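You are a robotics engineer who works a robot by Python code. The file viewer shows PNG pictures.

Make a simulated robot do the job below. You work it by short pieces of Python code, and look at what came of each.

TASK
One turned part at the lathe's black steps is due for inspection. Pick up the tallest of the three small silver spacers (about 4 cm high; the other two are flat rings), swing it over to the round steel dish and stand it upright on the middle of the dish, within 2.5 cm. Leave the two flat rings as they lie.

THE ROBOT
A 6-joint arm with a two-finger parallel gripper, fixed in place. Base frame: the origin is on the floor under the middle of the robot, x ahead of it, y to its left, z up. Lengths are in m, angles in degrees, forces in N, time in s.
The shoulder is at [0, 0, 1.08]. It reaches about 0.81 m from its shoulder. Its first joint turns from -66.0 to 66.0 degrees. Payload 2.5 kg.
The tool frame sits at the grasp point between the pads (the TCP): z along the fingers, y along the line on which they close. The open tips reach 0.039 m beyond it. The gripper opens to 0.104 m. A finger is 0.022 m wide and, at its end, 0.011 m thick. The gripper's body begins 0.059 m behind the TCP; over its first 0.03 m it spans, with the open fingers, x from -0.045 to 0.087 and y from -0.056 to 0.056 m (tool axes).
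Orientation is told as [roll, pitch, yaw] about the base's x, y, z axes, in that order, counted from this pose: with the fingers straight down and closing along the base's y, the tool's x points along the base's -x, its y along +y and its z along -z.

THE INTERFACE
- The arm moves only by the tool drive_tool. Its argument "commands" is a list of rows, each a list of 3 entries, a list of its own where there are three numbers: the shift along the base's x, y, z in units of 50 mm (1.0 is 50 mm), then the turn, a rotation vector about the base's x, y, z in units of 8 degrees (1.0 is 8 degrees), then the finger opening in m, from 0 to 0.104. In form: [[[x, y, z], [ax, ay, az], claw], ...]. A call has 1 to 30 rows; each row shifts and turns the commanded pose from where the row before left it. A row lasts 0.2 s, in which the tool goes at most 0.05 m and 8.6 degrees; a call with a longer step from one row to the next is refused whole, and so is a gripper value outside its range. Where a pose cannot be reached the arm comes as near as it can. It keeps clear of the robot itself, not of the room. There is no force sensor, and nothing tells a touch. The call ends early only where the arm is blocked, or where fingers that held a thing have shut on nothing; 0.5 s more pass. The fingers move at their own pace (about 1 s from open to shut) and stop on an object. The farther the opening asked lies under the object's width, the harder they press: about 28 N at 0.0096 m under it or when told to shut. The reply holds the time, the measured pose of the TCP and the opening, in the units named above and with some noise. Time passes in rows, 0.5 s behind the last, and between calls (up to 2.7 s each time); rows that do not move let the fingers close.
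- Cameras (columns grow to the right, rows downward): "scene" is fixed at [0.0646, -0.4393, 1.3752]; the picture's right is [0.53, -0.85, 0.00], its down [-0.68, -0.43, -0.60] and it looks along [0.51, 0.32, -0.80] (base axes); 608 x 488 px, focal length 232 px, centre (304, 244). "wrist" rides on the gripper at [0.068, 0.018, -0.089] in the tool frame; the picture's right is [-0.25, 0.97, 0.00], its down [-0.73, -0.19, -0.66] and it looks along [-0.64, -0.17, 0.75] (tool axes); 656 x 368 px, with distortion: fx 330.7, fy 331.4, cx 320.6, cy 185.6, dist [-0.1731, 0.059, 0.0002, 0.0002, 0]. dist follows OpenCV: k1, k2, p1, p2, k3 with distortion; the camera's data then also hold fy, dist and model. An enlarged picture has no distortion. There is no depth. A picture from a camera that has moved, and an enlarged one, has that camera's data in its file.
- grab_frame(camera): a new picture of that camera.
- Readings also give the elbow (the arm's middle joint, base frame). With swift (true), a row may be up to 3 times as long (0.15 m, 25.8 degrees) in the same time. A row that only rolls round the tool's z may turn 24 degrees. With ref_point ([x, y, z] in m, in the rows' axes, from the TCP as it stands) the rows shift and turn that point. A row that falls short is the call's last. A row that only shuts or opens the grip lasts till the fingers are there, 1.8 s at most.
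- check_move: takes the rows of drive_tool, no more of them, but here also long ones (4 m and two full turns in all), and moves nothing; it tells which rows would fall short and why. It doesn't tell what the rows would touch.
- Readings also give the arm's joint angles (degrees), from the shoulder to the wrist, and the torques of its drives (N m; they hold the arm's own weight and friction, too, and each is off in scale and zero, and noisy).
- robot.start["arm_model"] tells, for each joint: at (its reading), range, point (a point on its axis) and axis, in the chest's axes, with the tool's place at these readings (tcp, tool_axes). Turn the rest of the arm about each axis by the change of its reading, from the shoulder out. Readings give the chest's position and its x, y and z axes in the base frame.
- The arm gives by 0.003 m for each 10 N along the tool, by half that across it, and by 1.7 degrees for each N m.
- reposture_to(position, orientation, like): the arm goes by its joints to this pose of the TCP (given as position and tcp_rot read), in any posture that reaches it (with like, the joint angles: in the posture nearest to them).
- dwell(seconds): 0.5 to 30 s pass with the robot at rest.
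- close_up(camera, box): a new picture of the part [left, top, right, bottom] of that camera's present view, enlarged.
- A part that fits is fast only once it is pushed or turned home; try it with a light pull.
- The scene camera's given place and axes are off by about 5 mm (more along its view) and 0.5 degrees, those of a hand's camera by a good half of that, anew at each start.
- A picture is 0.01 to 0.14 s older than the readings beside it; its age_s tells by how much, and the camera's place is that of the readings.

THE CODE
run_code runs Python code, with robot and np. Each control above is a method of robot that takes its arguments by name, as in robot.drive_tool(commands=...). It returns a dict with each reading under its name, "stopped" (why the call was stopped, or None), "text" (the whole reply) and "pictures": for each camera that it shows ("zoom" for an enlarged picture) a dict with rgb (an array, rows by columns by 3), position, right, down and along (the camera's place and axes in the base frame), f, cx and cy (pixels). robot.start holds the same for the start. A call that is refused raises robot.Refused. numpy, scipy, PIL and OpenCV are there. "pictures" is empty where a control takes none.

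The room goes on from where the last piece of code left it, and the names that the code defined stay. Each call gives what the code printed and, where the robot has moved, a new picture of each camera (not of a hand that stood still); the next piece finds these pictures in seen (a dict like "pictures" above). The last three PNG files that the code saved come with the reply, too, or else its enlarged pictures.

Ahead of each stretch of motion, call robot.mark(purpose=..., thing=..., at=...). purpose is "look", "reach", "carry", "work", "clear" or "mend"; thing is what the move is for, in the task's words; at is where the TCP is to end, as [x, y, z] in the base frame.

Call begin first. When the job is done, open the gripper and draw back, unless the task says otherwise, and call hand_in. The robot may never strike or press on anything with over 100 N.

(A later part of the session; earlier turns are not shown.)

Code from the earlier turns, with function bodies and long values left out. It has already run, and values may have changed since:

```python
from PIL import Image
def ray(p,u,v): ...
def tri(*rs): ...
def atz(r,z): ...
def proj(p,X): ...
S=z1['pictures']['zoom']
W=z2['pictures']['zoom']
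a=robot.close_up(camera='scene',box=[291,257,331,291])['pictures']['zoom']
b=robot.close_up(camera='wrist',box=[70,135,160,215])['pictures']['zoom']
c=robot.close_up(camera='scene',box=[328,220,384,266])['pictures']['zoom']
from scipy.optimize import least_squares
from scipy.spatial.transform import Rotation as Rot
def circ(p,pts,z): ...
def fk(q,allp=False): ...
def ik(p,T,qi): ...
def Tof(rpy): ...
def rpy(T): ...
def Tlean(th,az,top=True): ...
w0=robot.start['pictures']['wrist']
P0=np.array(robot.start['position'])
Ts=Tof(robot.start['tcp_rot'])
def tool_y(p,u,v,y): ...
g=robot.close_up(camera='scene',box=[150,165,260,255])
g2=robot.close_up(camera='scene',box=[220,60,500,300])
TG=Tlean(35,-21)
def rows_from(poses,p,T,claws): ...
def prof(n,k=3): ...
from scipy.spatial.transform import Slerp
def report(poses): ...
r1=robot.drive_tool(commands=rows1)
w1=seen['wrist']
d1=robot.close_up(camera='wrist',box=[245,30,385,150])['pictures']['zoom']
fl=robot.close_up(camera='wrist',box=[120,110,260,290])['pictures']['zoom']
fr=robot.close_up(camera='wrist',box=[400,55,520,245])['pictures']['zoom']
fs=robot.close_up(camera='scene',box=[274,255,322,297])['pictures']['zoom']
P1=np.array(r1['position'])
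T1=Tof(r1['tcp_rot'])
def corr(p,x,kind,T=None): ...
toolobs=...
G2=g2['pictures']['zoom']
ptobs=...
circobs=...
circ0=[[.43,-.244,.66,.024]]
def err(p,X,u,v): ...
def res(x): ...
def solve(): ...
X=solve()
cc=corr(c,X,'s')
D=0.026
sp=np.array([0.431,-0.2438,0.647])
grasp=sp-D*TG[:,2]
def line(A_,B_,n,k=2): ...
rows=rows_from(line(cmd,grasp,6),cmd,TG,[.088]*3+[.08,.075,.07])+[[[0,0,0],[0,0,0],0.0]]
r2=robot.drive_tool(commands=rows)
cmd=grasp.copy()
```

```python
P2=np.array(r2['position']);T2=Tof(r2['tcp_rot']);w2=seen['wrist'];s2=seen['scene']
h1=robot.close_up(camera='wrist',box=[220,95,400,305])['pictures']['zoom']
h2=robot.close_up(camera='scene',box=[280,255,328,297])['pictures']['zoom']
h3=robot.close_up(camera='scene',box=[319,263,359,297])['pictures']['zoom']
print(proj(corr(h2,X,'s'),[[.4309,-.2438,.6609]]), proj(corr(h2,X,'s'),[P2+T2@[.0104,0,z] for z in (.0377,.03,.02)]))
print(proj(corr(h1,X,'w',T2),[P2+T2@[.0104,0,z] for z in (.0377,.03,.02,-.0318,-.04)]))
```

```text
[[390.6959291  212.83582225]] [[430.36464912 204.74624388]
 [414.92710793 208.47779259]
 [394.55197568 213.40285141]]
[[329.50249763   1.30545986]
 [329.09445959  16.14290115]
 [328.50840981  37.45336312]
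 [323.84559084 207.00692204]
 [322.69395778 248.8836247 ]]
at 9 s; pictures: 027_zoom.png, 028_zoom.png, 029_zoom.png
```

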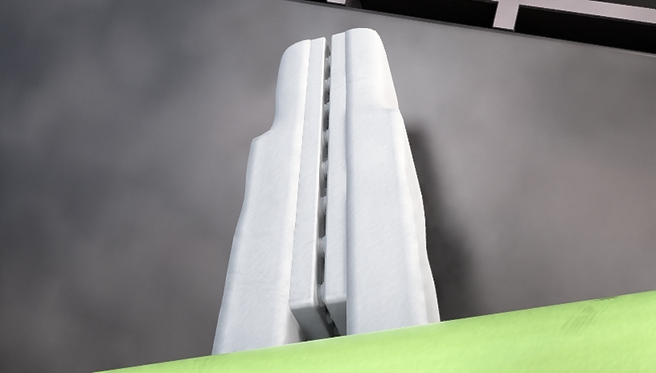

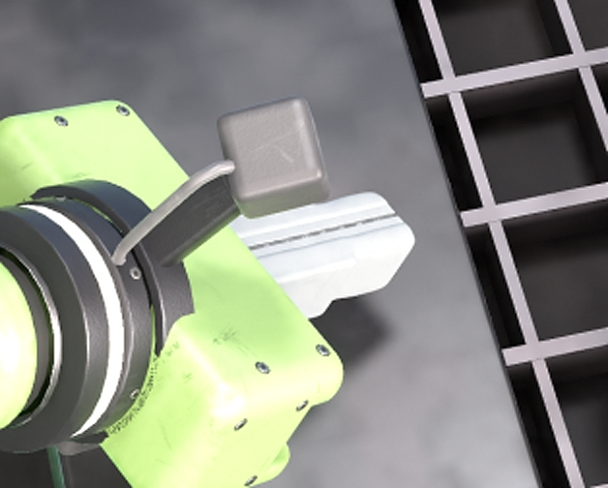

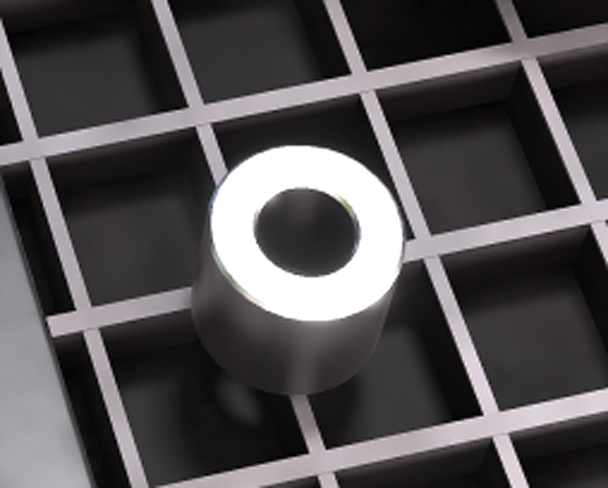

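```python
def tooly(p,P,T,u,v,y):
    o,d=ray(corr(p,X,'w',T),u,v);o=T.T@(o-P);d=T.T@d
    return (o+d*(y-o[1])/d[1]).round(4)
def toolx(p,P,T,u,v,x):
    o,d=ray(corr(p,X,'w',T),u,v);o=T.T@(o-P);d=T.T@d
    return (o+d*(x-o[0])/d[0]).round(4)
print('.104',toolx(W,P0,Ts,372,62,.0104),toolx(W,P0,Ts,279,233,.0104),toolx(w0,P0,Ts,433,65,.0104),toolx(w0,P0,Ts,507,168,.0104))
print('.088',toolx(fl,P1,T1,387,27,.0104),toolx(fl,P1,T1,273,269,.0104),toolx(fr,P1,T1,238,44,.0104),toolx(fr,P1,T1,359,250,.0104))
print('0',toolx(h1,P2,T2,326,38,.0104),toolx(h1,P2,T2,316,304,.0104),toolx(h1,P2,T2,332,35,.0104),toolx(h1,P2,T2,326,302,.0104))
print('spacer',circ(corr(h3,X,'s'),[(209,225),(300,145),(405,240),(315,321)],.661))
print('spacer foot (wrist)',circ(corr(w2,X,'w',T2),[(401,20),(415,43),(443,52),(470,46),(488,28)],.62))
for th in (31,33,35):
  for az in (-22,-24):
    T=Tlean(th,az);u=np.array([.645,-.3197,0]);u/=np.linalg.norm(u);out=[]
    for rr in (.700,.703,.706,.709):
        pl_=u*rr+[0,0,.652]-.017*T[:,2]
        t=robot.check_move(commands=rows_from([(cmd+[0,0,.06],T),(pl_+[0,0,.05],T),(pl_,T)],cmd,TG,[0,0,0]))['text']
        q,e=ik(pl_,T,[29,108,0,25,130,10,40])
        out.append((rr,t[:110],q.round().tolist(),round(e,4)))
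    print(th,az,*out,sep='\n  ')
```

```text
.104 [ 0.0104 -0.0524  0.0345] [ 0.0104 -0.0528 -0.0324] [0.0104 0.0498 0.0342] [ 0.0104  0.0501 -0.0327]
.088 [ 0.0104 -0.0447  0.0382] [ 0.0104 -0.0446 -0.0318] [0.0104 0.0453 0.0374] [ 0.0104  0.0451 -0.0316]
0 [ 0.0104 -0.0006  0.02  ] [ 0.0104 -0.0007 -0.049 ] [0.0104 0.0008 0.0207] [ 0.0104  0.0006 -0.049 ]
spacer (array([ 0.4622, -0.3376,  0.0238]), np.float64(0.0002))
spacer foot (wrist) (array([ 0.4624, -0.3364,  0.0237]), np.float64(0.0003))
31
  -22
  (0.7, 'every row is in reach', [28.0, 109.0, 0.0, 28.0, 157.0, 19.0, 10.0], np.float64(0.0))
  (0.703, 'every row is in reach', [28.0, 110.0, 0.0, 25.0, 155.0, 17.0, 13.0], np.float64(0.0))
  (0.706, 'every row is in reach', [28.0, 112.0, 0.0, 20.0, 151.0, 14.0, 18.0], np.float64(0.0))
  (0.709, 'every row is in reach', [28.0, 116.0, 0.0, 11.0, 136.0, 9.0, 37.0], np.float64(0.0006))
31
  -24
  (0.7, 'every row is in reach', [27.0, 109.0, 0.0, 29.0, 164.0, 19.0, 4.0], np.float64(0.0008))
  (0.703, 'every row is in reach', [27.0, 110.0, 0.0, 25.0, 164.0, 17.0, 5.0], np.float64(0.0002))
  (0.706, 'every row is in reach', [27.0, 112.0, 0.0, 21.0, 163.0, 14.0, 8.0], np.float64(0.0))
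  (0.709, 'every row is in reach', [27.0, 116.0, 0.0, 11.0, 152.0, 8.0, 22.0], np.float64(0.0001))
33
  -22
  (0.7, 'every row is in reach', [28.0, 108.0, 0.0, 28.0, 155.0, 16.0, 13.0], np.float64(0.0))
  (0.703, 'every row is in reach', [28.0, 110.0, 0.0, 24.0, 151.0, 14.0, 18.0], np.float64(0.0))
  (0.706, 'every row is in reach', [28.0, 112.0, 0.0, 19.0, 145.0, 11.0, 26.0], np.float64(0.0))
  (0.709, 'every row is in reach', [28.0, 116.0, 0.0, 11.0, 119.0, 7.0, 54.0], np.float64(0.0008))
33
  -24
  (0.7, 'every row is in reach', [27.0, 108.0, 0.0, 29.0, 164.0, 16.0, 6.0], np.float64(0.0001))
  (0.703, 'every row is in reach', [27.0, 109.0, 0.0, 25.0, 163.0, 14.0, 8.0], np.float64(0.0))
  (0.706, 'every row is in reach', [27.0, 111.0, 0.0, 21.0, 160.0, 11.0, 13.0], np.float64(0.0))
  (0.709, 'every row is in reach', [27.0, 116.0, 0.0, 11.0, 137.0, 5.0, 38.0], np.float64(0.0003))
35
  -22
  (0.7, 'every row is in reach', [28.0, 108.0, 0.0, 27.0, 150.0, 13.0, 19.0], np.float64(0.0))
  (0.703, 'every row is in reach', [28.0, 109.0, 0.0, 24.0, 145.0, 11.0, 26.0], np.float64(0.0))
  (0.706, 'every row is in reach', [28.0, 112.0, 0.0, 18.0, 131.0, 8.0, 41.0], np.float64(0.0))
  (0.709, 'would fall short: row 3 (row 3: the arm is stretched; short by 0.005 m and 0.0 degrees; another posture of the', [28.0, 115.0, 0.0, 11.0, 92.0, 6.0, 81.0], np.float64(0.0013))
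35
  -24
  (0.7, 'every row is in reach', [27.0, 107.0, 0.0, 28.0, 162.0, 12.0, 9.0], np.float64(0.0))
  (0.703, 'every row is in reach', [27.0, 109.0, 0.0, 24.0, 159.0, 10.0, 13.0], np.float64(0.0))
  (0.706, 'every row is in reach', [27.0, 111.0, 0.0, 19.0, 152.0, 7.0, 23.0], np.float64(0.0))
  (0.709, 'would fall short: row 3 (row 3: the arm is stretched; short by 0.004 m and 0.0 degrees; another posture of the', [27.0, 115.0, 0.0, 10.0, 98.0, 3.0, 79.0], np.float64(0.0008))
at 9 s; pictures: scene, wrist
```

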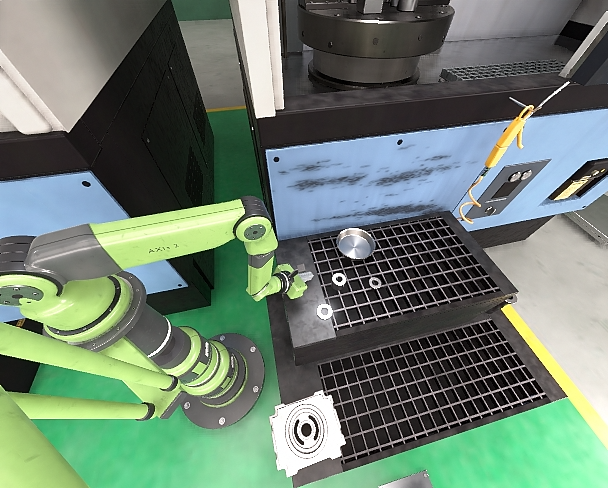

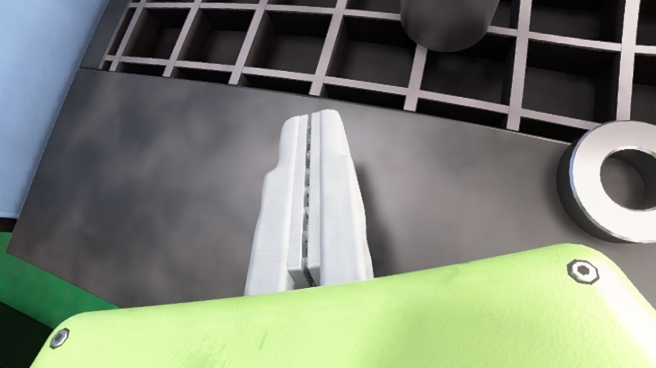

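```python
TG0=TG.copy();TG=Tlean(33,-22);D=0.020
sp=np.array([.4623,-.337,.649]);grasp=sp-D*TG[:,2]
dh=np.array([*TG[:2,2],0]);dh/=np.linalg.norm(dh)
def bez(cp,n,k=2):
    cp=np.array(cp);t=np.linspace(0,1,400)[:,None];from math import comb
    m=len(cp)-1;B=sum(comb(m,i)*t**i*(1-t)**(m-i)*cp[i] for i in range(m+1))
    L=np.r_[0,np.cumsum(np.linalg.norm(np.diff(B,axis=0),axis=1))];L/=L[-1]
    return [np.array([np.interp(s,L,B[:,j]) for j in range(3)]) for s in prof(n,k)]
N=12
pts=bez([cmd,grasp-.078*dh+[0,0,.025],grasp-.06*dh+[0,0,.02],grasp],N)
sl=Slerp([0,1],Rot.from_matrix([TG0,TG]))
ps=[(p,sl(min(1,s*1.3)).as_matrix()) for p,s in zip(pts,prof(N,2))]
cl=[.088]*9+[.078,.068,.062]
for (p,T),w in zip(ps,cl):
    F=np.array([p+T@[x,sy*(w/2+y),z] for x in(-.011,.011) for sy in(-1,1) for y in(0,.012) for z in np.linspace(-.05,.039,20)])
    m=np.linalg.norm(F[:,:2]-[.344,-.346],axis=1)<.032
    print(p.round(3),round(np.linalg.norm(F[:,:2]-sp[:2],axis=1).min()-.024,4),F[:,2].min().round(3),F[m,2].min().round(3) if m.any() else None)
    assert np.linalg.norm(F[:,:2]-sp[:2],axis=1).min()-.024>.006
rows=rows_from(ps,cmd,TG0,cl)
ck=robot.check_move(commands=rows)['text'];print(ck);assert 'every row' in ck
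robot.mark(purpose='mend',thing='tallest silver spacer',at=grasp.round(4).tolist())
r3=robot.drive_tool(commands=rows);print(grasp,r3['text'],r3['stopped']);cmd=grasp.copy()
robot.close_up(camera='scene',box=[300,250,370,310]);
```

```text
[ 0.409 -0.24   0.663] 0.0248 0.632 None
[ 0.405 -0.247  0.666] 0.0239 0.635 None
[ 0.399 -0.259  0.67 ] 0.0249 0.638 None
[ 0.395 -0.271  0.673] 0.0251 0.642 None
[ 0.392 -0.284  0.676] 0.0269 0.645 0.661
[ 0.393 -0.297  0.677] 0.0278 0.646 0.662
[ 0.401 -0.308  0.675] 0.0252 0.645 0.668
[ 0.412 -0.315  0.672] 0.0217 0.642 0.672
[ 0.423 -0.321  0.668] 0.0198 0.638 0.676
[ 0.435 -0.326  0.664] 0.015 0.634 0.682
[ 0.443 -0.329  0.661] 0.01 0.631 None
[ 0.447 -0.331  0.66 ] 0.007 0.629 None
every row is in reach
[ 0.44674796 -0.33071657  0.65989278] t: 11.9
position: [0.4485, -0.331, 0.6588]
tcp_rot: [-0.4, 56.8, 157.7]
gripper_width: 0.0619
joint angles: [43.1, 92.5, 0.0, 80.1, 141.1, 58.4, -11.9]
joint torques: [1.11, -12.47, -0.31, -1.06, -0.18, 1.06, -0.14]
elbow: [0.2406, -0.2241, 1.0373]
joints allow a turn about the tool's z of: [180.0, -160.0]
chest position: [0.0005, 0.0007, 1.0798]
chest axes: [[1.0, 0.0, 0.0], [0.0, 1.0, 0.0], [0.0, 0.0, 1.0]] None
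at 12 s; pictures: scene, wrist, 057_zoom.png
```

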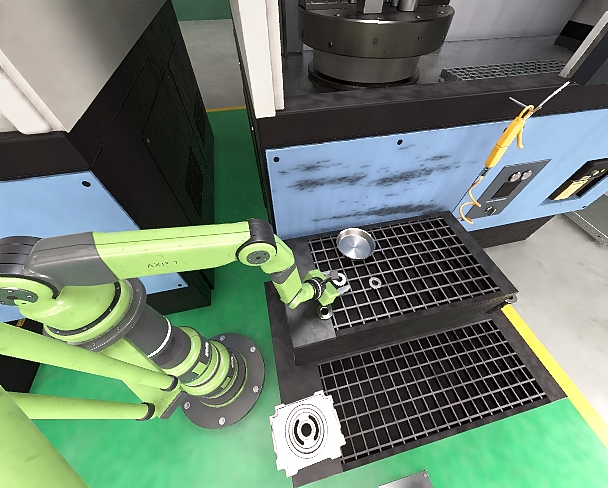

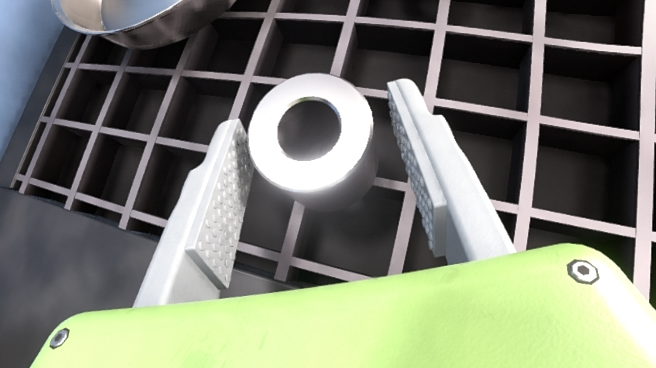

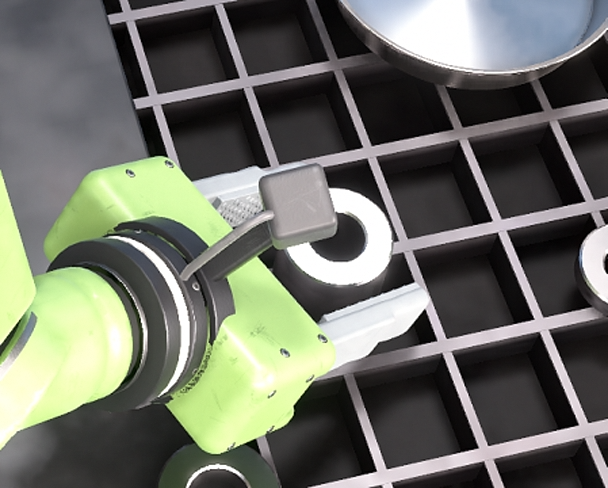

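```python
P3=np.array(r3['position']);T3=Tof(r3['tcp_rot']);w3=seen['wrist']
cc_,e=circ(corr(w3,X,'w',T3),[(248,136),(315,73),(374,120),(305,193),(268,91),(355,170)],.661);print(cc_,e)
print(T3.T@(np.r_[cc_[:2],.649]-P3), toolx(w3,P3,T3,239,119,.0104),toolx(w3,P3,T3,388,82,.0104))
k1=robot.close_up(camera='wrist',box=[40,0,260,90])['pictures']['zoom']
```

```text
[ 0.461  -0.3362  0.0237] 0.0005
[-0.00078722  0.00018444  0.0166936 ] [ 0.0104 -0.0304  0.0296] [0.0104 0.033  0.0303]
at 12 s; pictures: 059_zoom.png
```

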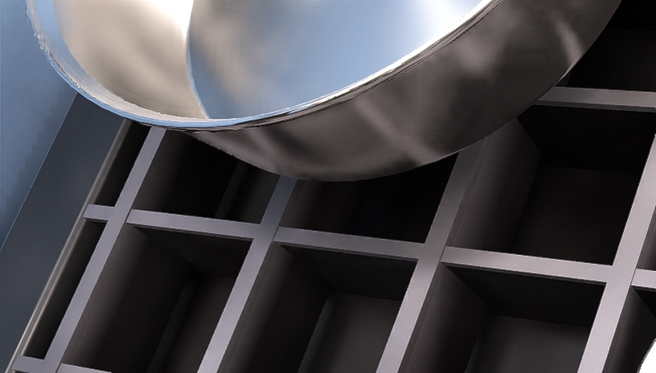

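```python
robot.mark(purpose='reach',thing='tallest silver spacer',at=grasp.round(4).tolist())
GW=0.036
r4=robot.drive_tool(commands=[[[0,0,0],[0,0,0],GW]]);print(r4['text'],r4['stopped'])
```

```text
t: 12.7
position: [0.4483, -0.3307, 0.6588]
tcp_rot: [-0.2, 56.9, 157.7]
gripper_width: 0.0477
joint angles: [43.1, 92.5, 0.0, 80.1, 141.1, 58.5, -12.0]
joint torques: [1.05, -11.84, -0.27, -1.58, 0.12, 0.97, -0.05]
elbow: [0.2406, -0.2241, 1.0373]
joints allow a turn about the tool's z of: [180.0, -160.0]
chest position: [0.0005, 0.0007, 1.0798]
chest axes: [[1.0, 0.0, 0.0], [0.0, 1.0, 0.0], [0.0, 0.0, 1.0]] None
at 13 s; pictures: scene, wrist
```

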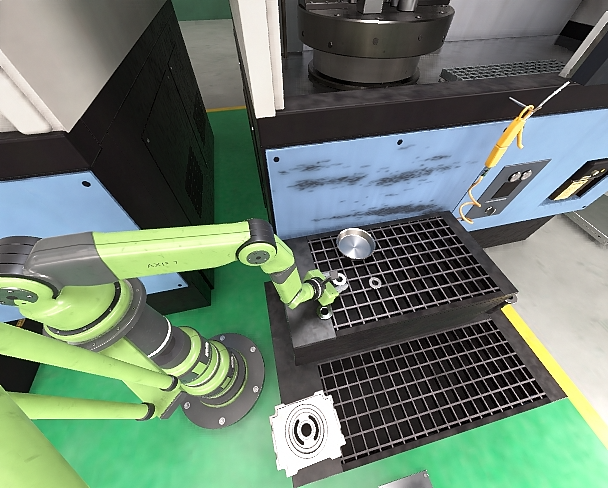

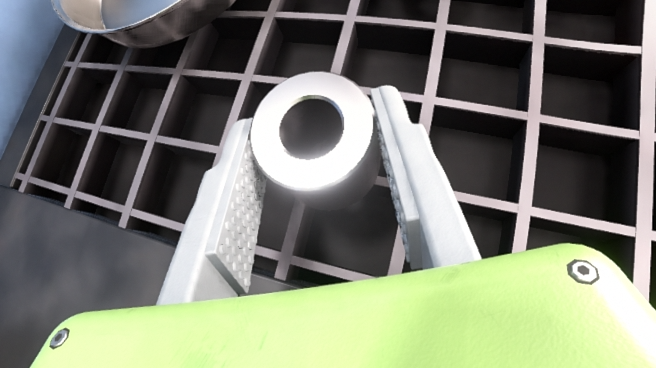

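```python
P4=np.array(r4['position']);T4=Tof(r4['tcp_rot']);w4=seen['wrist']
m4=robot.close_up(camera='wrist',box=[220,55,410,225])['pictures']['zoom']
circobs.append([(c,'s',None,[(97,230),(275,87),(510,270),(330,417),(170,365),(450,150)]),(k1,'w',T3,[(25,15),(47,70),(100,112),(200,131),(300,112),(400,72),(497,5)])]);circ0.append([.645,-.32,.652,.076])
circobs.append([(h3,'s',None,[(209,225),(300,145),(405,240),(315,321)]),(w3,'w',T3,[(248,136),(315,73),(374,120),(305,193),(268,91),(355,170)])]);circ0.append([.462,-.337,.661,.024])
X=solve()
print('foot',circ(corr(k1,X,'w',T3),[(240,160),(320,181),(400,173),(500,128),(570,70)],.62))
for z in (.62,.623,.626):print(atz(ray(corr(c,X,'s'),289,291),z))
```

```text
rms 0.4064198096569007
[0.0058 0.0002 0.0033] [ 0.15  0.01 -0.3 ] [-0.0005  0.0007 -0.0017] [-0.36 -0.34  0.04] [ 0.0104  0.0375 -0.0318  0.0008]
[[ 0.4959 -0.0235  0.6199]
 [ 0.3437 -0.3458  0.6324]
 [ 0.5328 -0.4486  0.6299]
 [ 0.497  -0.2167  0.6228]
 [ 0.4284 -0.2869  0.62  ]
 [ 0.424  -0.2903  0.621 ]
 [ 0.5952 -0.1207  0.6183]
 [ 0.3909 -0.3239  0.6201]]
[ 0.4307 -0.2437  0.6611  0.0239  0.638  -0.32    0.6598  0.0758  0.4622
 -0.3365  0.6592  0.024 ] [0.0015 0.0007 0.002  0.0004 0.0031 0.0011 0.0025 0.0007 0.0028 0.0009
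 0.0048 0.0008]
foot (array([ 0.6579, -0.3199,  0.0716]), np.float64(0.0003))
[ 0.64614045 -0.31875397  0.62      ]
[ 0.64386329 -0.3192301   0.623     ]
[ 0.64158612 -0.31970622  0.626     ]
at 13 s; pictures: 062_zoom.png
```

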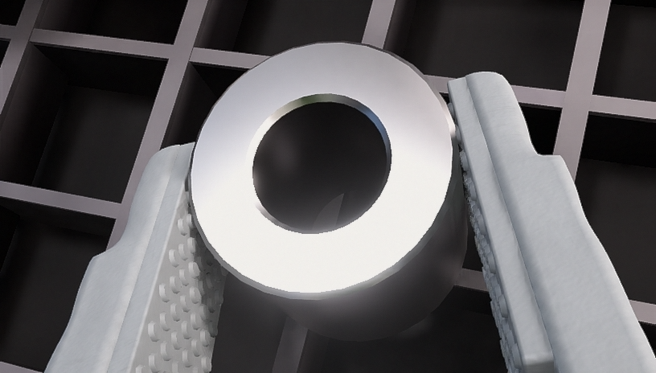

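```python
c4,e=circ(corr(m4,X,'w',T4),[(189,180),(330,41),(455,140),(305,299),(235,80),(410,250),(220,258),(420,72)],.661);print(c4,e)
top_t=T4.T@(np.r_[c4[:2],.661]-P4);ax_t=T4.T@[0,0,1];off=TG@(top_t-.041*ax_t);print(top_t,off)
above=np.array([.634,-.318,.672])-off
N=14
pts=bez([cmd,cmd+[0,0,.095],above+[-.08,0,.025],above],N,3)
q=np.array(r4['joint angles'])
for p in pts:
    f=p+off;q,e=ik(p,TG,q);d_=np.linalg.norm(f[:2]-[.638,-.32]);print(f.round(3),round(d_,3),q.round(),round(e,4))
    if .045<d_<.11: assert f[2]>.675
rows=rows_from([(p,TG) for p in pts],cmd,TG,[GW]*N)
ck=robot.check_move(commands=rows)['text'];print(ck);assert 'every row' in ck
robot.mark(purpose='carry',thing='tallest silver spacer to the round steel dish',at=(above-[0,0,.042]).round(4).tolist())
r5=robot.drive_tool(commands=rows);print(above,r5['text'],r5['stopped']);cmd=above.copy()
m5=robot.close_up(camera='wrist',box=[220,55,410,225])['pictures']['zoom']
n5=robot.close_up(camera='scene',box=[318,210,388,275])['pictures']['zoom']
```

```text
[ 0.4614 -0.3368  0.0233] 0.0006
[0.00972592 0.00071092 0.01088857] [ 0.01314903 -0.00616359 -0.03877336]
[ 0.46  -0.337  0.626] 0.179 [ 43.  92.   0.  81. 141.  59. -13.] 0.0
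[ 0.461 -0.337  0.636] 0.178 [ 43.  90.   0.  83. 141.  59. -13.] 0.0
[ 0.464 -0.336  0.651] 0.175 [ 43.  87.   0.  86. 142.  59. -13.] 0.0
[ 0.473 -0.334  0.669] 0.166 [ 42.  84.   0.  87. 143.  58. -12.] 0.0
[ 0.488 -0.332  0.682] 0.151 [ 40.  83.   0.  87. 145.  55. -10.] 0.0
[ 0.506 -0.329  0.69 ] 0.132 [ 38.  82.   0.  85. 147.  52.  -8.] 0.0
[ 0.526 -0.326  0.692] 0.112 [ 36.  82.   0.  81. 149.  48.  -7.] 0.0
[ 0.546 -0.324  0.692] 0.092 [ 34.  84.   0.  77. 152.  44.  -5.] 0.0
[ 0.566 -0.322  0.689] 0.072 [ 33.  85.   0.  71. 154.  40.  -3.] 0.0
[ 0.585 -0.32   0.685] 0.053 [ 31.  88.   0.  65. 155.  35.  -0.] 0.0
[ 0.605 -0.319  0.681] 0.033 [ 30.  91.   0.  57. 157.  30.   2.] 0.0
[ 0.62  -0.318  0.676] 0.019 [ 29.  94.   0.  50. 157.  25.   5.] 0.0
[ 0.629 -0.318  0.673] 0.009 [ 29.  96.   0.  45. 157.  22.   7.] 0.0
[ 0.634 -0.318  0.672] 0.004 [ 28.  97.   0.  42. 157.  20.   9.] 0.0
every row is in reach
[ 0.62085097 -0.31183641  0.71077336] t: 16.0
position: [0.6175, -0.3115, 0.713]
tcp_rot: [0.2, 56.9, 158.0]
gripper_width: 0.0477
joint angles: [28.4, 96.6, 0.0, 43.5, 157.2, 20.3, 8.3]
joint torques: [0.16, -17.23, -0.34, -5.7, 0.09, 1.65, -0.06]
elbow: [0.289, -0.1543, 1.0143]
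joints allow a turn about the tool's z of: [160.0, -180.0]
chest position: [0.0006, 0.0007, 1.0798]
chest axes: [[1.0, 0.0, -0.0001], [0.0, 1.0, 0.0], [0.0001, 0.0, 1.0]] None
at 16 s; pictures: scene, wrist, 065_zoom.png, 066_zoom.png
```

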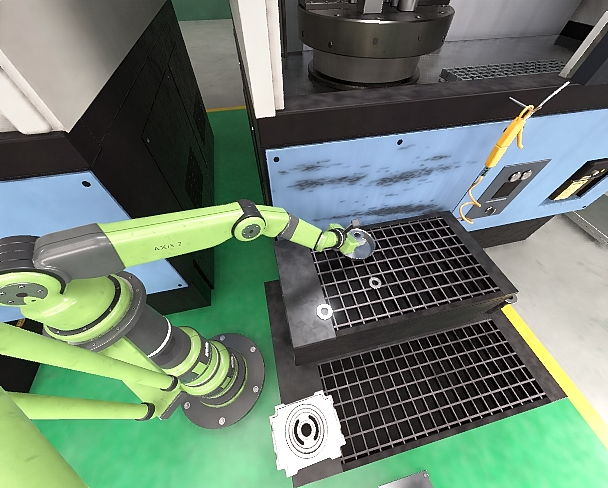

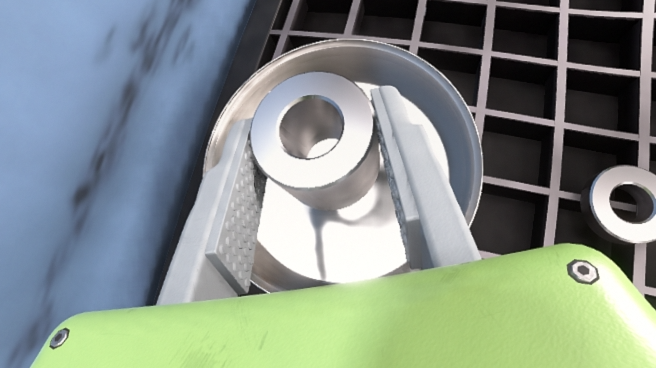

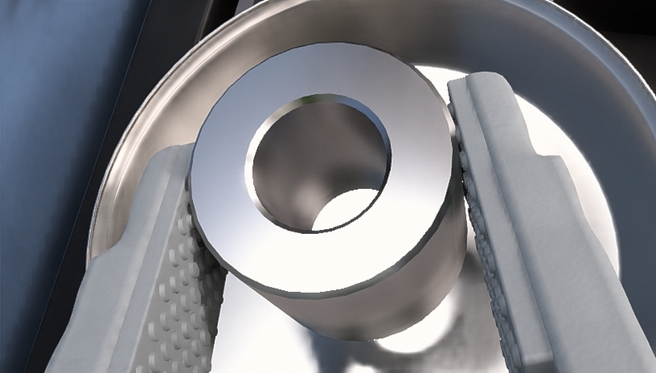

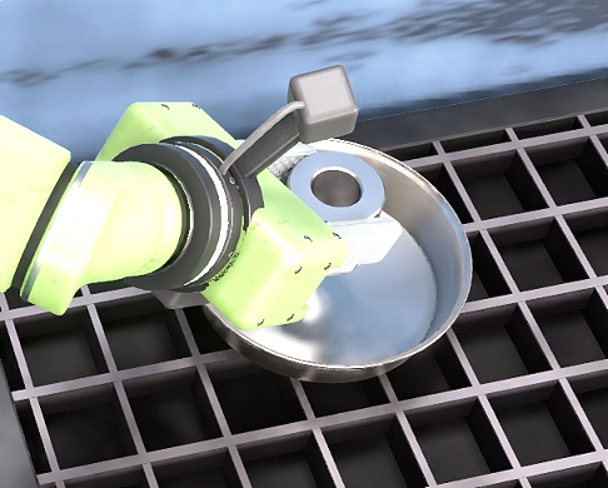

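```python
P5=np.array(r5['position']);T5=Tof(r5['tcp_rot']);w5=seen['wrist']
rr=robot.close_up(camera='wrist',box=[185,25,500,305]);o5=rr['pictures']['zoom'];print(rr['text']);print(w5['position'],o5['position'],r5['pictures']['wrist']['position'] if r5['pictures'] else None, P5+T5@Ts.T@(w0['position']-P0))
Image.fromarray(o5['rgb']).resize((o5['rgb'].shape[1]*2,o5['rgb'].shape[0]*2),Image.LANCZOS).save('o5.png')
```

```text
1.23 times; it has an f, cx and cy of its own
[ 0.5782 -0.3153  0.8198] [ 0.5782 -0.3153  0.8198] None [ 0.57514353 -0.31194559  0.82043287]
at 16 s; pictures: o5.png
```

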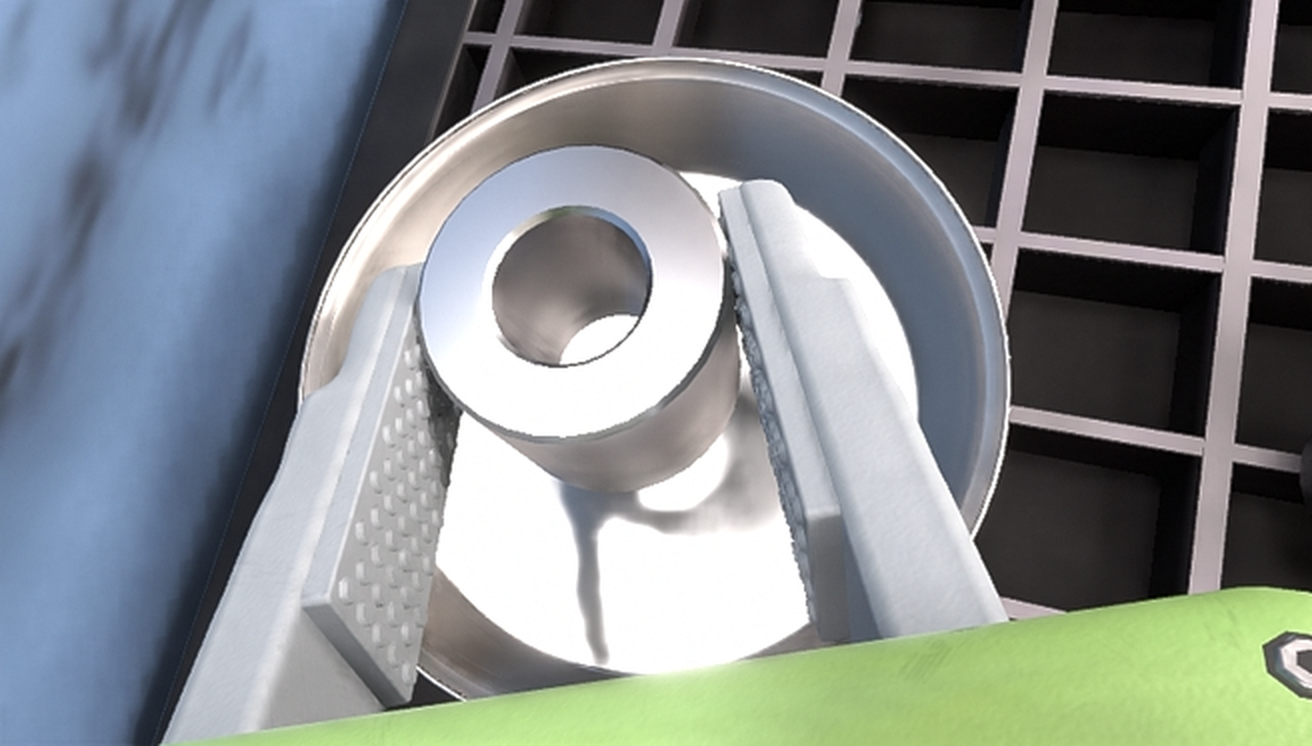

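```python
gf=robot.grab_frame(camera='wrist');print(gf['text'],gf['pictures']['wrist']['position'])
for w_,P_,T_ in((w0,P0,Ts),(w1,P1,T1),(w2,P2,T2),(w3,P3,T3),(w4,P4,T4),(w5,P5,T5)):print((T_.T@(w_['position']-P_)).round(4),(T_.T@w_['along']).round(4))
hf=lambda L:[(u/2,v/2) for u,v in L]
circobs[1].append((o5,'w',T5,hf([(299,390),(345,245),(470,116),(680,57),(880,125),(975,235),(1011,380),(978,530),(440,686)])))
circobs.append([(c,'s',None,[(120,270),(255,157),(459,305),(400,205),(160,193),(440,375)]),(o5,'w',T5,hf([(690,172),(735,180),(810,213),(880,285),(916,390),(438,567),(520,636),(600,669),(760,651),(805,625)]))]);circ0.append([.64,-.32,.627,.063])
X=solve()
print('held top',circ(corr(m5,X,'w',T5),[(189,180),(330,41),(455,140),(305,299),(235,80),(410,250),(220,258),(420,72)],.661+w5['position'][2]-w4['position'][2]),w5['position'][2]-w4['position'][2])
```

```text
taken [ 0.5782 -0.3153  0.8198]
[ 0.0686  0.0166 -0.0914] [-0.6348 -0.1671  0.7544]
[ 0.0704  0.0187 -0.0893] [-0.6347 -0.1668  0.7545]
[ 0.0706  0.018  -0.0903] [-0.6365 -0.1642  0.7536]
[ 0.0697  0.019  -0.091 ] [-0.6351 -0.1657  0.7544]
[ 0.0699  0.0192 -0.0908] [-0.6365 -0.1674  0.7529]
[ 0.0703  0.0186 -0.0876] [-0.6366 -0.1677  0.7527]
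rms 0.3864793936956697
[0.005  0.0007 0.0036] [ 0.09 -0.05 -0.31] [-0.0004  0.0007 -0.0015] [-0.38 -0.4   0.04] [ 0.0104  0.0377 -0.0316  0.0008]
[[ 0.4962 -0.0235  0.6195]
 [ 0.344  -0.346   0.6319]
 [ 0.5333 -0.449   0.6295]
 [ 0.4977 -0.2167  0.6219]
 [ 0.4287 -0.287   0.6195]
 [ 0.4243 -0.2904  0.6205]
 [ 0.5957 -0.1208  0.618 ]
 [ 0.3913 -0.324   0.6196]]
[ 0.4309 -0.2437  0.6607  0.0239  0.6395 -0.32    0.6588  0.076   0.4626
 -0.3367  0.6588  0.024   0.6394 -0.3201  0.6306  0.0636] [0.0013 0.0007 0.0019 0.0004 0.0013 0.0006 0.0015 0.0004 0.0027 0.0009
 0.0047 0.0008 0.0016 0.0007 0.0031 0.0009]
held top (array([ 0.6335, -0.3181,  0.0232]), np.float64(0.0006)) 0.05289999999999995
at 16 s; pictures: none, as the robot has not moved
```

```python
place=cmd+[0,0,-.0435]
fr_=np.cumsum([.12,.22,.25,.2,.12,.06,.03])
ps=[(cmd+(place-cmd)*s,TG) for s in fr_]
q=np.array(r5['joint angles'])
for p,T in ps:q,e=ik(p,T,q);print(p.round(4),q.round(),round(e,4))
rows=rows_from(ps,cmd,TG,[GW]*len(ps))
ck=robot.check_move(commands=rows)['text'];print(ck);assert 'every row' in ck
robot.mark(purpose='carry',thing='tallest silver spacer onto the middle of the dish',at=place.round(4).tolist())
r6=robot.drive_tool(commands=rows);print(place,r6['text'],r6['stopped']);cmd=place.copy()
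m6=robot.close_up(camera='wrist',box=[220,55,410,225])['pictures']['zoom']
n6=robot.close_up(camera='scene',box=[318,210,388,275])['pictures']['zoom']
print(m6['position'],m6['position']-w4['position'])
```

```text
[ 0.6209 -0.3118  0.7056] [ 28.  98.   0.  41. 156.  19.  10.] 0.0
[ 0.6209 -0.3118  0.696 ] [ 28. 101.   0.  37. 155.  18.  11.] 0.0
[ 0.6209 -0.3118  0.6851] [ 28. 104.   0.  32. 154.  16.  14.] 0.0
[ 0.6209 -0.3118  0.6764] [ 28. 107.   0.  28. 151.  14.  18.] 0.0
[ 0.6209 -0.3118  0.6712] [ 28. 109.   0.  24. 148.  13.  22.] 0.0
[ 0.6209 -0.3118  0.6686] [ 28. 110.   0.  22. 145.  12.  25.] 0.0
[ 0.6209 -0.3118  0.6673] [ 28. 111.   0.  20. 143.  11.  27.] 0.0
every row is in reach
[ 0.62085097 -0.31183641  0.66727336] t: 17.7
position: [0.6221, -0.3136, 0.6744]
tcp_rot: [-0.4, 57.3, 157.7]
gripper_width: 0.0477
joint angles: [28.4, 109.5, 0.0, 21.9, 144.8, 11.7, 25.7]
joint torques: [0.87, -9.54, -0.3, -2.06, -0.18, 0.07, -0.06]
elbow: [0.2665, -0.1434, 0.943]
joints allow a turn about the tool's z of: [150.0, -210.0]
chest position: [0.0003, 0.0008, 1.0798]
chest axes: [[1.0, 0.0, 0.0002], [0.0, 1.0, -0.0001], [-0.0002, 0.0001, 1.0]] None
[ 0.5797 -0.317   0.7807] [0.1738 0.0174 0.0138]
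at 18 s; pictures: scene, wrist, 072_zoom.png, 073_zoom.png
```

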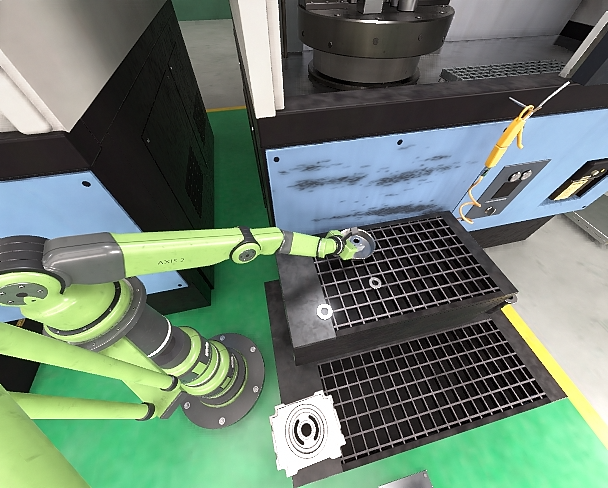

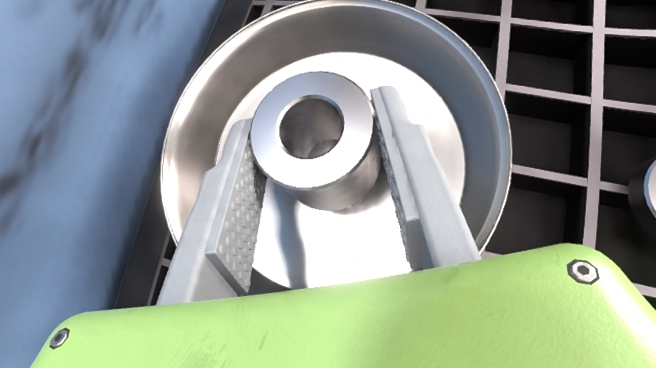

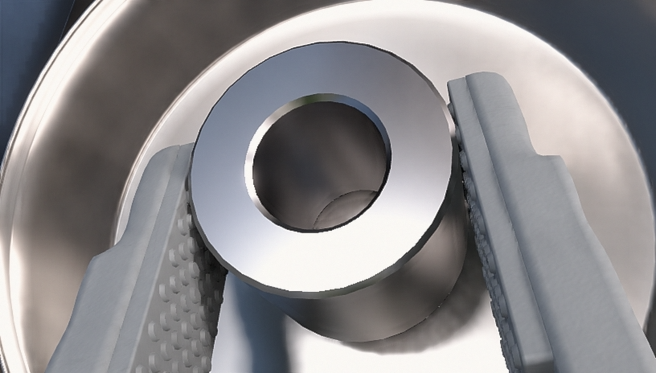

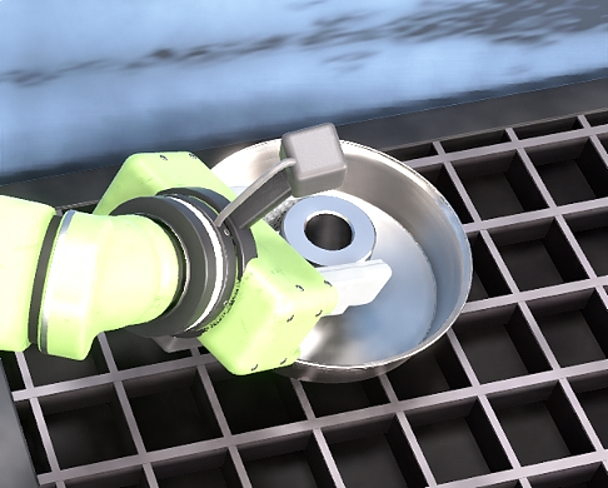

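```python
p1=cmd+[0,0,.005];end=p1-.11*dh+[0,0,.11]
pts=bez([p1,p1-.025*dh+[0,0,.05],end],8,2)
rows=rows_from([(p1,TG),(p1,TG)]+[(p,TG) for p in pts],cmd,TG,[GW,.07]+[.07]*3+[.088]*5)
ck=robot.check_move(commands=rows)['text'];print(ck);assert 'every row' in ck
robot.mark(purpose='clear',thing='tallest silver spacer on the dish',at=end.round(4).tolist())
r7=robot.drive_tool(commands=rows);print(end,r7['text'],r7['stopped']);cmd=end.copy()
n7=robot.close_up(camera='scene',box=[290,215,410,325])['pictures']['zoom']
c7=robot.close_up(camera='scene',box=[328,220,384,266])['pictures']['zoom']
m7=robot.close_up(camera='wrist',box=[190,0,450,180])['pictures']['zoom']
```

```text
every row is in reach
[ 0.51886075 -0.27062968  0.78227336] t: 20.5
position: [0.5182, -0.2701, 0.7828]
tcp_rot: [-0.1, 56.8, 157.9]
gripper_width: 0.0885
joint angles: [29.9, 72.3, 0.0, 94.6, 157.1, 51.0, -10.8]
joint torques: [0.74, -12.27, -0.33, -1.98, -0.2, 0.99, -0.1]
elbow: [0.2766, -0.1592, 1.1534]
joints allow a turn about the tool's z of: [180.0, -160.0]
chest position: [0.0005, 0.0007, 1.0798]
chest axes: [[1.0, 0.0, 0.0], [0.0, 1.0, 0.0], [0.0, 0.0, 1.0]] None
at 21 s; pictures: scene, wrist, 077_zoom.png, 078_zoom.png, 079_zoom.png
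```

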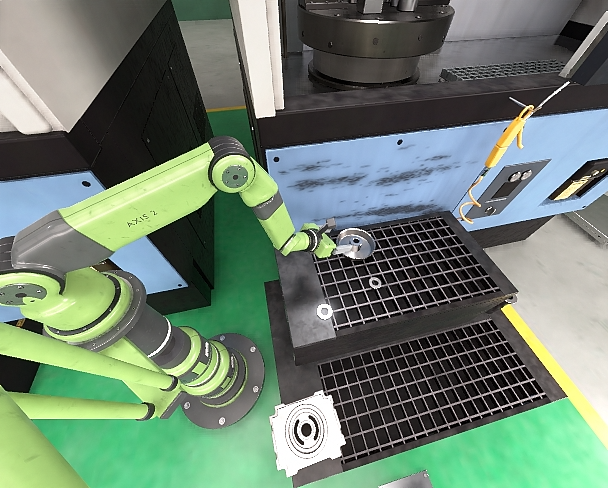

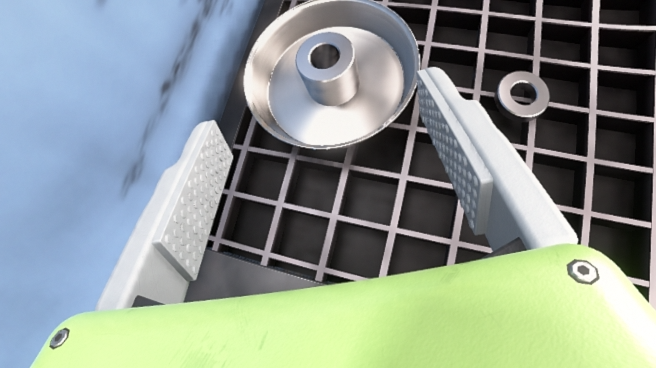

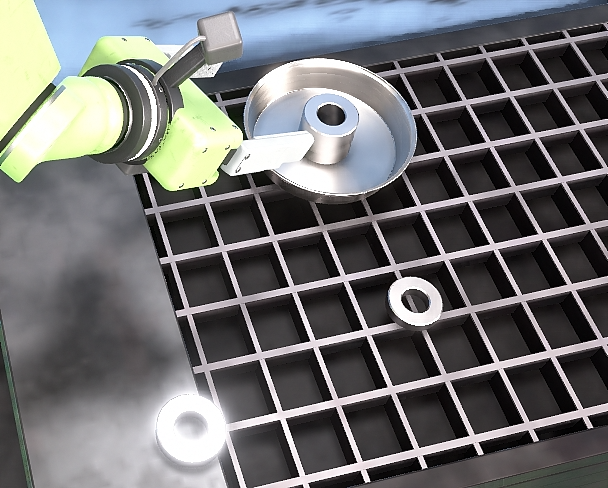

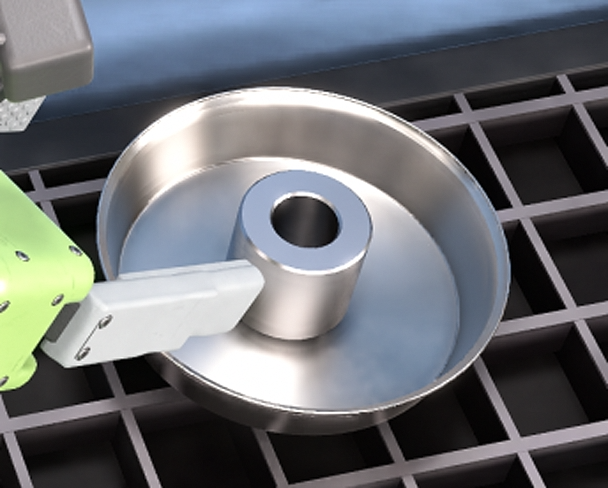

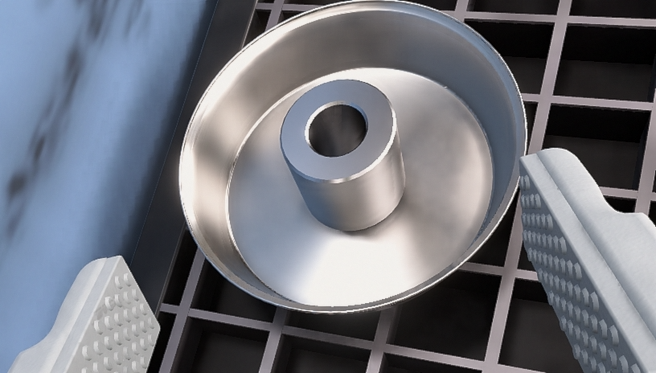

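```python
T7=Tof(r7['tcp_rot']);mc=corr(m7,X,'w',T7);sc7=corr(c7,X,'s')
top,e=tri(ray(mc,337,130),ray(sc7,306,220));print(top,e)
rim=circ(mc,[(179,185),(220,72),(370,0),(527,140),(460,265),(330,312),(230,280)],.659);print(rim)
print('offset',np.linalg.norm(top[:2]-rim[0][:2]),np.linalg.norm(top[:2]-[.6395,-.32]))
```

```text
[ 0.63886394 -0.31951917  0.67253268] [0.00017232135047090693, 0.00017232135047116844]
(array([ 0.6401, -0.3202,  0.0756]), np.float64(0.0002))
offset 0.0014111600672297683 0.0007973520060727012
at 21 s; pictures: none, as the robot has not moved
```

Request:
hand_in()

```text
Handed in.
```

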